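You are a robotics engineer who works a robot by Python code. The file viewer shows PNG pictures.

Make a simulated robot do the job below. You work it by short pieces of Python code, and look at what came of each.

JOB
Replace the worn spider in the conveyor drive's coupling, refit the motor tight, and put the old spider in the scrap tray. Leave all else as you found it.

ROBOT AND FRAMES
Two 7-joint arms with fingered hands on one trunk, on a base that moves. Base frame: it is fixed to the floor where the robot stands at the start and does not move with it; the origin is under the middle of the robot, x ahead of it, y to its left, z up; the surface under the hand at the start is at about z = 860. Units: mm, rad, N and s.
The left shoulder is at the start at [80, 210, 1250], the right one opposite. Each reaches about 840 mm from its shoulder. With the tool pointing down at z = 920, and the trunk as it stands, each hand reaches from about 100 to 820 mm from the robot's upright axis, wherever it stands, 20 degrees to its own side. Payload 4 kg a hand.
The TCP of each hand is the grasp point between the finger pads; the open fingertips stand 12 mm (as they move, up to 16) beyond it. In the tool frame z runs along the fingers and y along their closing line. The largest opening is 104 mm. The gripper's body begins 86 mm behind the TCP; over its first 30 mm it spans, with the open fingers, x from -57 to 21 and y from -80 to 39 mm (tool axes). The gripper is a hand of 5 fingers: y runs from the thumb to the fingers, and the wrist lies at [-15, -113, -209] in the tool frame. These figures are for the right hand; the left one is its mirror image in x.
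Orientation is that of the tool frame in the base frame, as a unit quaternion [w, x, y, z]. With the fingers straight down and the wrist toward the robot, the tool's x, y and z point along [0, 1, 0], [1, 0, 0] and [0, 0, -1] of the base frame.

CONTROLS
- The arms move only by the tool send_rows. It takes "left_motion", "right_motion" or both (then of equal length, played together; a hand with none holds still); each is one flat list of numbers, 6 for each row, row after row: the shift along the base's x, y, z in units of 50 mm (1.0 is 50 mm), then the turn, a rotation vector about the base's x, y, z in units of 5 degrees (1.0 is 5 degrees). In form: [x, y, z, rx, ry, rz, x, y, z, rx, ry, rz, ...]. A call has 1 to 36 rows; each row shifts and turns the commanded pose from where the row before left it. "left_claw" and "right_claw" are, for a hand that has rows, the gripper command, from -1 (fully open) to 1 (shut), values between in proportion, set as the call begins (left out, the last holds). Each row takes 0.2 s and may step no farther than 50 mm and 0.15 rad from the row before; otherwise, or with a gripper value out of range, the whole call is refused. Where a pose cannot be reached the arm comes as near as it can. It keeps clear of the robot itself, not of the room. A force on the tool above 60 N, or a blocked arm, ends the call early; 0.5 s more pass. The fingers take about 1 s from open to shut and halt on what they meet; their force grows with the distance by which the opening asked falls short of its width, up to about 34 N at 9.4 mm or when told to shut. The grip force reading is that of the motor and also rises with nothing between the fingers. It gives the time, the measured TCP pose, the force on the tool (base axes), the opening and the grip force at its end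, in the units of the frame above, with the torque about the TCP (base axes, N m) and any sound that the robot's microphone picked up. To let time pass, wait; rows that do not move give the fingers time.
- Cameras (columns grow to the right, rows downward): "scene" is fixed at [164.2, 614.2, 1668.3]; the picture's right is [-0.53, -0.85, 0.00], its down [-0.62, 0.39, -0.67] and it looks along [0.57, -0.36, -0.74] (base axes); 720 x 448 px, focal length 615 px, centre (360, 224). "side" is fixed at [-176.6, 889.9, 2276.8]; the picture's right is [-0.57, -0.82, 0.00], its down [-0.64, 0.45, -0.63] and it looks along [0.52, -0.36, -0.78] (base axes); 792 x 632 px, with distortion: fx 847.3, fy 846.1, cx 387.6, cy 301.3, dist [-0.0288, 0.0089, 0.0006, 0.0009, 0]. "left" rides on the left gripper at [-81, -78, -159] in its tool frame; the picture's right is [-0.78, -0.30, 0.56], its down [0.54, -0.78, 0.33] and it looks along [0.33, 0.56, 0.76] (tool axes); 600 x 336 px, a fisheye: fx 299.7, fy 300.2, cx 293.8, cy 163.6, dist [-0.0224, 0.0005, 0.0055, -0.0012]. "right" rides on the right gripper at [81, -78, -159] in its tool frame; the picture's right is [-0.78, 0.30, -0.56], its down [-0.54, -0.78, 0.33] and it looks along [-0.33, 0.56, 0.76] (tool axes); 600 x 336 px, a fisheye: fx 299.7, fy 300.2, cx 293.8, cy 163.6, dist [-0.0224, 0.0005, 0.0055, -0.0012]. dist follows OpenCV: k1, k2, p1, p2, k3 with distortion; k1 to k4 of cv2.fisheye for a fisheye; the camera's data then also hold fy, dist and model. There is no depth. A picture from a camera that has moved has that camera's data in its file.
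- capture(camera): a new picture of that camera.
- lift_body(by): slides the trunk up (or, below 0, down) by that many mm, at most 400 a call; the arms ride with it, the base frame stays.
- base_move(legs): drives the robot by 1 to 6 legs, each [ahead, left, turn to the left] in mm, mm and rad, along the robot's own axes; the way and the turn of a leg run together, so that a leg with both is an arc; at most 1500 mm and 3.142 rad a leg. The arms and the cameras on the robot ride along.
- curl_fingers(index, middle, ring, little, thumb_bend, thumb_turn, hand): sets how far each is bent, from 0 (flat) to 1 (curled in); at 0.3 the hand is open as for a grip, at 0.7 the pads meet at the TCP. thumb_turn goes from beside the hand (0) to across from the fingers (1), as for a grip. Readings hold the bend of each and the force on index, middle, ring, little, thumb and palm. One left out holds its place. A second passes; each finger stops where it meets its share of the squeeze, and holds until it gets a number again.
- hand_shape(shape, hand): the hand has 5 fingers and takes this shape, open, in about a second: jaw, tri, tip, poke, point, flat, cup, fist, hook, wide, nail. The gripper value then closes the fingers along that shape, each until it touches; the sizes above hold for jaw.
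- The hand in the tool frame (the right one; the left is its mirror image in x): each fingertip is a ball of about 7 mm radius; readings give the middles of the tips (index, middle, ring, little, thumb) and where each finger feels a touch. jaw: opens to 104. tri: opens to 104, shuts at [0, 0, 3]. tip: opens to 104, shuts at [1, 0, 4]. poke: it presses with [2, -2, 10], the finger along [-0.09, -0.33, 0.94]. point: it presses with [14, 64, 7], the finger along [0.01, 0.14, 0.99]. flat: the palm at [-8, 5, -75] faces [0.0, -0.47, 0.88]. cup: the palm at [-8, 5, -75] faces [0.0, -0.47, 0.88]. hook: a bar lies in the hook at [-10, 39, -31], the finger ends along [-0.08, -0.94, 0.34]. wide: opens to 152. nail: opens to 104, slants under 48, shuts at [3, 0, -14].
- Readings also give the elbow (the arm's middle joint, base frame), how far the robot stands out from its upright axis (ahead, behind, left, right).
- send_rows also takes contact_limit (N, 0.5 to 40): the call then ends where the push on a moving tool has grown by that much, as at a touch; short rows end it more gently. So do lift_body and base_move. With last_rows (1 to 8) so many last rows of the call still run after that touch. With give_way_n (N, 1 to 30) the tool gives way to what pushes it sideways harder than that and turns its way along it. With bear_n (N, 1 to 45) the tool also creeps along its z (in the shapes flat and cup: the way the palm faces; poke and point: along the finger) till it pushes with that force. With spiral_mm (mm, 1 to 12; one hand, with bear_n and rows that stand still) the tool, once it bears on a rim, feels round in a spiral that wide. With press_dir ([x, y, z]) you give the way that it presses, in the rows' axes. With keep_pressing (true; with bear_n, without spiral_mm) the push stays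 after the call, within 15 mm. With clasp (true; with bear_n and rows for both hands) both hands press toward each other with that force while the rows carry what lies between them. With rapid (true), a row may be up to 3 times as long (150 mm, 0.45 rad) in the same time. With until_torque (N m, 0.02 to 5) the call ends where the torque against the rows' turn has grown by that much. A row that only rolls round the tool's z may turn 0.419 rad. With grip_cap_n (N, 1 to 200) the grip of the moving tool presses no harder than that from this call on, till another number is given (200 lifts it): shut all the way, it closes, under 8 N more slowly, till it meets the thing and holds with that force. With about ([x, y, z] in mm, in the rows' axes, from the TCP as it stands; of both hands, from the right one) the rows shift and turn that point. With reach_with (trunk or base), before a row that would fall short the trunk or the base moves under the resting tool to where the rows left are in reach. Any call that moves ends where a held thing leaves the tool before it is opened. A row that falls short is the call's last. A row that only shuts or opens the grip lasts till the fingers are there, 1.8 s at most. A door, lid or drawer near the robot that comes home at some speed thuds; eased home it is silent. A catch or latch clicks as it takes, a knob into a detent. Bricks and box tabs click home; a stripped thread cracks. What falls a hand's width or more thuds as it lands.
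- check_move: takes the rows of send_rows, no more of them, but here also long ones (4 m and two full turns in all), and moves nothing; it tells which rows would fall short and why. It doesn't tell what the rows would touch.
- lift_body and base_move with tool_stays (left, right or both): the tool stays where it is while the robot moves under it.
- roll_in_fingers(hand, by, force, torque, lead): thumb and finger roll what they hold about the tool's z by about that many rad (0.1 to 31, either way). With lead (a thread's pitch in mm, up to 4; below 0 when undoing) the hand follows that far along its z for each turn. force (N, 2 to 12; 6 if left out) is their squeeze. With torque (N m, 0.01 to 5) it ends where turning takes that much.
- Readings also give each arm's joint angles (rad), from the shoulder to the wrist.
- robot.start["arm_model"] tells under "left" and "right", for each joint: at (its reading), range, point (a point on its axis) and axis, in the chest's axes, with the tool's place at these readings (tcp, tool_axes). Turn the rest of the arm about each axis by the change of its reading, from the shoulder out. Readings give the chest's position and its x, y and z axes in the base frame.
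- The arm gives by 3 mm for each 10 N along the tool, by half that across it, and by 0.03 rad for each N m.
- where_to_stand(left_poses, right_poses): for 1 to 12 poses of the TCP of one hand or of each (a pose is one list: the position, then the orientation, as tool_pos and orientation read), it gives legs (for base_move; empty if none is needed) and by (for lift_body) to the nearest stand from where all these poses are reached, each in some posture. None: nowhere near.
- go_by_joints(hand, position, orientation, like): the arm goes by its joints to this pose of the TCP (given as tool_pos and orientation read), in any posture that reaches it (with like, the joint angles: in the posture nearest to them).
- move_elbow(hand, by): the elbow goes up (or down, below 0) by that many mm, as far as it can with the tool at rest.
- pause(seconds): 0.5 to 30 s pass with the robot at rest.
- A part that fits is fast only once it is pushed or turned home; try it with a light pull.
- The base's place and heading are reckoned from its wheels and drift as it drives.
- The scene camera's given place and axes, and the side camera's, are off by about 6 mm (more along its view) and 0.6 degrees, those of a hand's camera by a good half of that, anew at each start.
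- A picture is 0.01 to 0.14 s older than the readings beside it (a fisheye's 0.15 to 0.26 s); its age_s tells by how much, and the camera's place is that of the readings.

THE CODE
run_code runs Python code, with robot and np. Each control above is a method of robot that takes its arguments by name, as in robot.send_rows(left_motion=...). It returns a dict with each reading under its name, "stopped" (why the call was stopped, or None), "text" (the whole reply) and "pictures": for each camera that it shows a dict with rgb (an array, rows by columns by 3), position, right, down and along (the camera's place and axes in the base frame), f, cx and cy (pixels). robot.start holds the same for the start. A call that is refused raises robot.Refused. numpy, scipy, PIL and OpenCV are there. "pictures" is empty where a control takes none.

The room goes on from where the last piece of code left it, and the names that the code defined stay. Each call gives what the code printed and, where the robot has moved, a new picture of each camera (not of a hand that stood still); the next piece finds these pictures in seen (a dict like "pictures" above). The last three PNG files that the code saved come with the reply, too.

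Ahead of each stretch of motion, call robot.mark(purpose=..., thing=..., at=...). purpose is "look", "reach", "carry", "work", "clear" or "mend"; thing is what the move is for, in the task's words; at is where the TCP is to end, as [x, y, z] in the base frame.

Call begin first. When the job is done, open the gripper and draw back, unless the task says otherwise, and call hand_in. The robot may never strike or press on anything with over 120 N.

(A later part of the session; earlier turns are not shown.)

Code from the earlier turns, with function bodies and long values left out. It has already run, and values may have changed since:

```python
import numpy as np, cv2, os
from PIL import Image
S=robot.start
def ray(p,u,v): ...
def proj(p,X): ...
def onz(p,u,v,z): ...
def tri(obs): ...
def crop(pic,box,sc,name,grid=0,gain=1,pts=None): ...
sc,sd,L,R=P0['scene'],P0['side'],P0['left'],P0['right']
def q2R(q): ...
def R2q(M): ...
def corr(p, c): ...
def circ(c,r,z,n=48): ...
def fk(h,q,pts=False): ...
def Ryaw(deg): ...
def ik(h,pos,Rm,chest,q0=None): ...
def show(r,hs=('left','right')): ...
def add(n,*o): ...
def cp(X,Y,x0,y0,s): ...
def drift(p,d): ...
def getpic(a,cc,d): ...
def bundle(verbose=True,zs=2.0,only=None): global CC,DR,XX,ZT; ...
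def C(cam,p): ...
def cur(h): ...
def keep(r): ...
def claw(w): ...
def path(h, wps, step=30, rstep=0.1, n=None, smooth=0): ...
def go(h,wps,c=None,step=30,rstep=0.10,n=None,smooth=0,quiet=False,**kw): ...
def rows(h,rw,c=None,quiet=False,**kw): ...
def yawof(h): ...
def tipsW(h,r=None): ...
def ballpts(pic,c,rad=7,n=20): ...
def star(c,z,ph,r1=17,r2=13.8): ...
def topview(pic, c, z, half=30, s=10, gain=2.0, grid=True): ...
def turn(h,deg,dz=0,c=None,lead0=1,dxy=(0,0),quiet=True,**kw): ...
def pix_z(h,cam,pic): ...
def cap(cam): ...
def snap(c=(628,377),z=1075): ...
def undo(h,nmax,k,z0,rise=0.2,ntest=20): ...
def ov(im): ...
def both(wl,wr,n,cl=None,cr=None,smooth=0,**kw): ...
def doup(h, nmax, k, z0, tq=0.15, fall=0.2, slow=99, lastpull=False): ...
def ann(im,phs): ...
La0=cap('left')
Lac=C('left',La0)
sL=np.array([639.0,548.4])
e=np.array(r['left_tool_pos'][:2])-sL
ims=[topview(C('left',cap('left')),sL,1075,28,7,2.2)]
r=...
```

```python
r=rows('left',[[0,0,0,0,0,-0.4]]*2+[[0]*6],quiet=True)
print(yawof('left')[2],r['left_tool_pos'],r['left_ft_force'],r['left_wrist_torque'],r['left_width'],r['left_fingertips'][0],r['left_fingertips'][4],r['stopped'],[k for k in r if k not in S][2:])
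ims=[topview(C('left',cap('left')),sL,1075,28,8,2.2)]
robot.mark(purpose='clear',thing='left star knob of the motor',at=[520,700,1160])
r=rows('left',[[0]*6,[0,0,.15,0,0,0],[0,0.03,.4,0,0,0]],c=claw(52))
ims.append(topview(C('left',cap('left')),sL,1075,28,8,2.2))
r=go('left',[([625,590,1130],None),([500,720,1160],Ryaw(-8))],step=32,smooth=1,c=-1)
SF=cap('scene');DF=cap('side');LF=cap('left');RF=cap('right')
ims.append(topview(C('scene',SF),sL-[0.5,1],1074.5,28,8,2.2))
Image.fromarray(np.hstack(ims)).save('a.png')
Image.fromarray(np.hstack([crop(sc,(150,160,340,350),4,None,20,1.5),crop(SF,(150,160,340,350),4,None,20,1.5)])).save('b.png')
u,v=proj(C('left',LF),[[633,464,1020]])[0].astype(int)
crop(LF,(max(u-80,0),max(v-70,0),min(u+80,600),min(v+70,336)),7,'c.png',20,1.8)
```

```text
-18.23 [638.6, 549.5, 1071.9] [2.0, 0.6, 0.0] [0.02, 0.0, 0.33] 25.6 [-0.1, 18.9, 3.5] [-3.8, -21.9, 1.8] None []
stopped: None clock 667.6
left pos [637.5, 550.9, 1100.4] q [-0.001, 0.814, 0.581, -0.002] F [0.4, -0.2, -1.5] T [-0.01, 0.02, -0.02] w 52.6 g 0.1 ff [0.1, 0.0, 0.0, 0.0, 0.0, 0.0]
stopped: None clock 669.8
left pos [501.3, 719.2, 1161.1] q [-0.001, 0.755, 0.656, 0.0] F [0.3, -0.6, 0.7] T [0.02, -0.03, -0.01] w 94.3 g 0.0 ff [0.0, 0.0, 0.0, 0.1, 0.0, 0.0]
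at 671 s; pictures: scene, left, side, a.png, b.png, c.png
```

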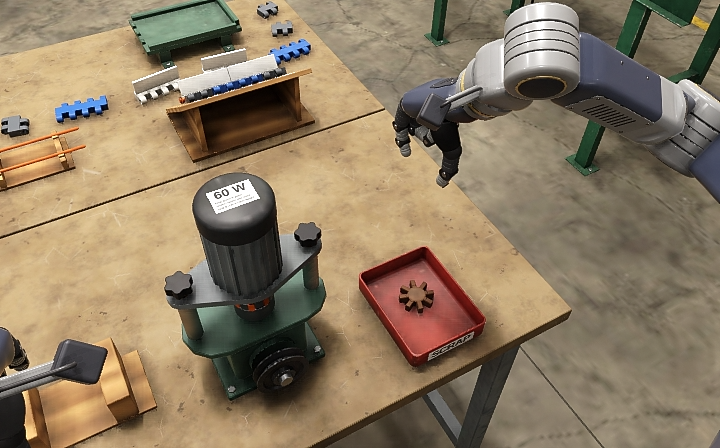

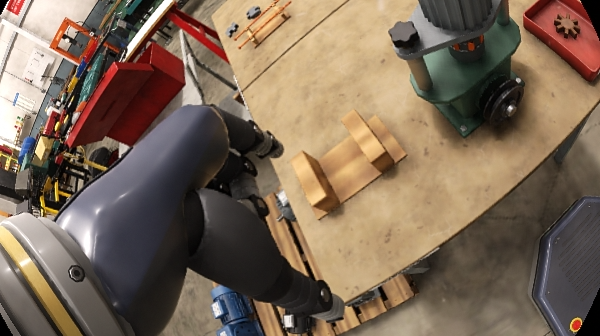

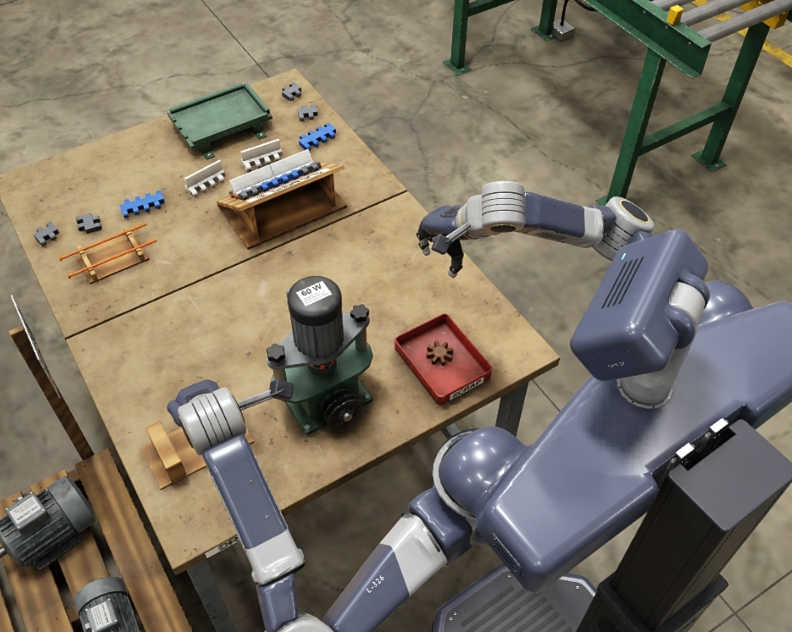

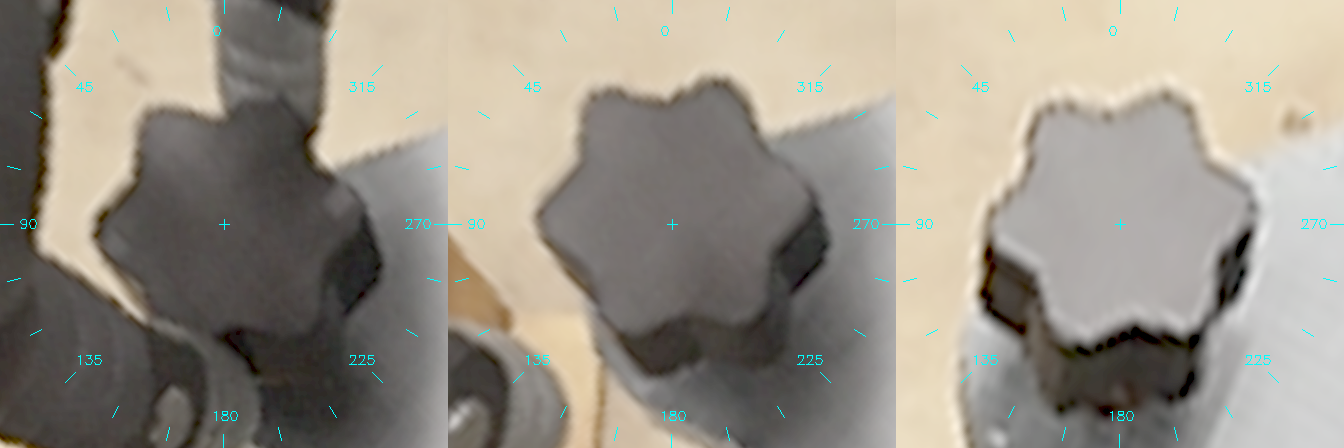

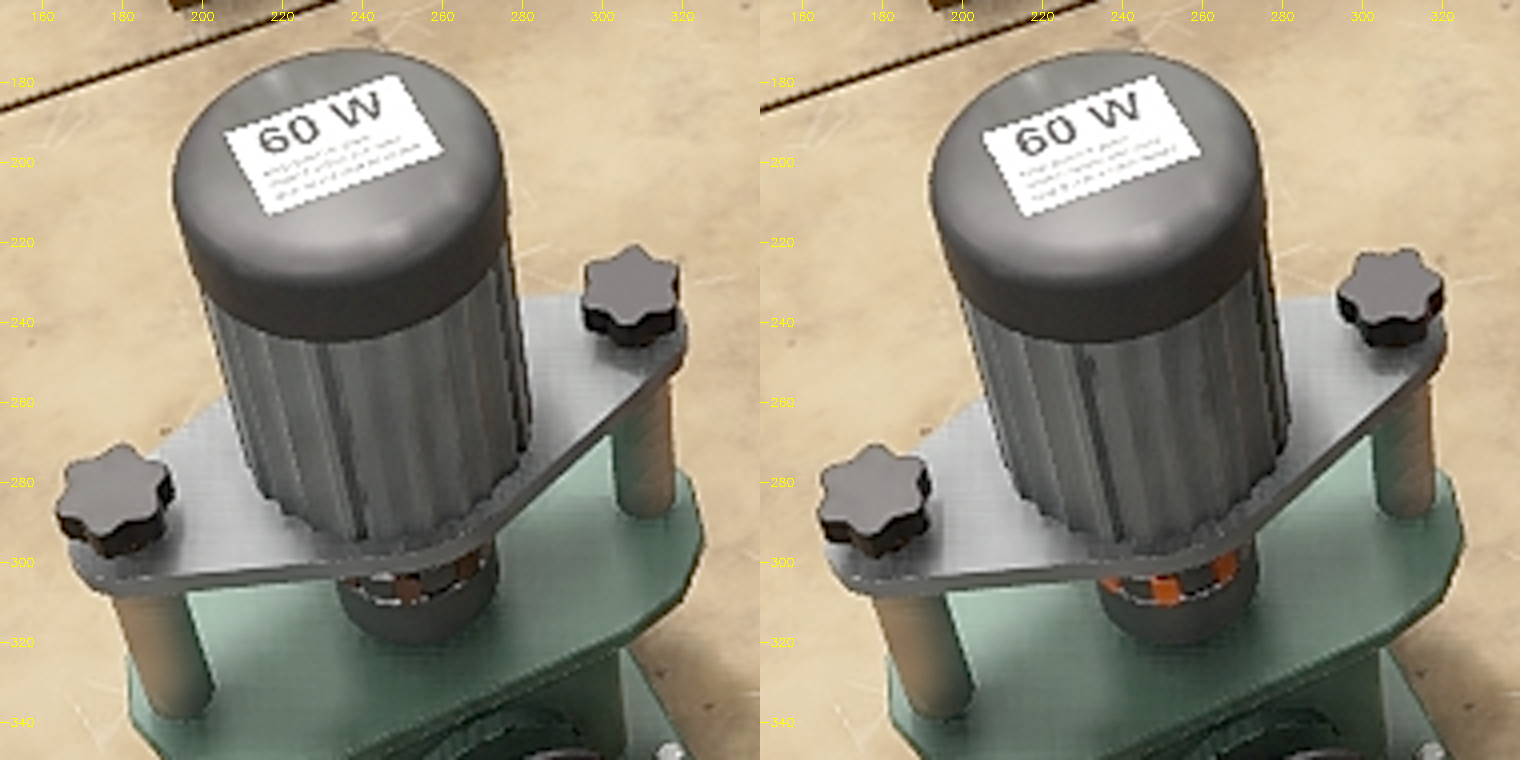

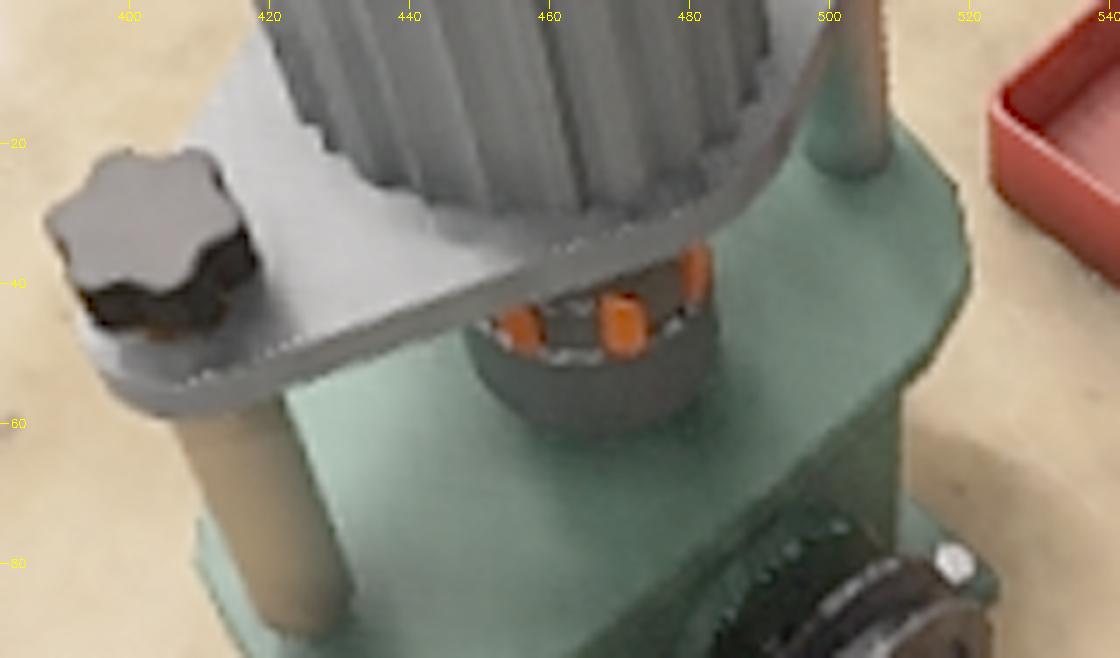

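```python
robot.mark(purpose='clear',thing='motor',at=[520,170,1160])
r=go('right',[([520,170,1160],None)],step=25,c=-1)
SF=cap('scene');DF=cap('side')
d=np.abs(cv2.GaussianBlur(DF['rgb'],(3,3),0).astype(int)-cv2.GaussianBlur(sd['rgb'],(3,3),0).astype(int)).max(2)
Image.fromarray(np.clip(d*3,0,255).astype(np.uint8)).save('a.png')
```

```text
stopped: None clock 673.9
right pos [519.1, 168.4, 1159.6] q [0.0, 0.677, 0.736, 0.002] F [0.7, -0.6, 0.4] T [0.02, 0.02, -0.01] w 97.5 g 0.1 ff [0.0, 0.0, 0.1, 0.0, 0.1, 0.0]
at 675 s; pictures: scene, right, side, a.png
```

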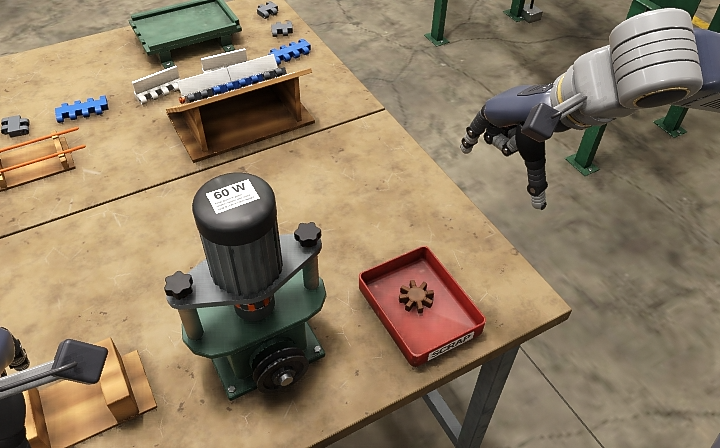

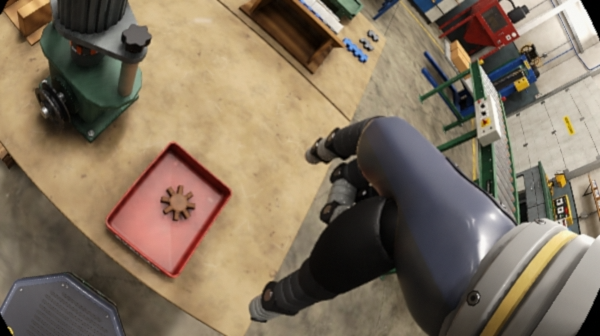

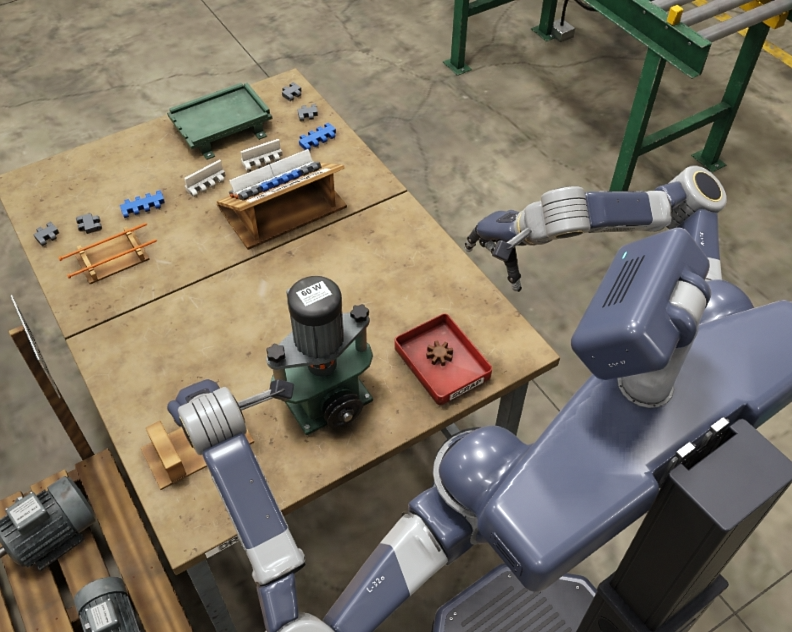

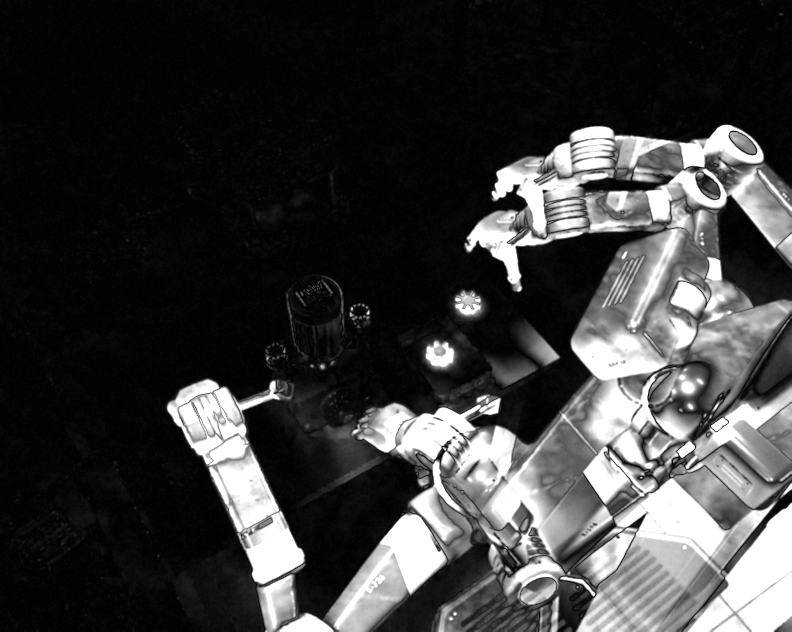

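Request:
hand_in()

```text
Handed in.
```

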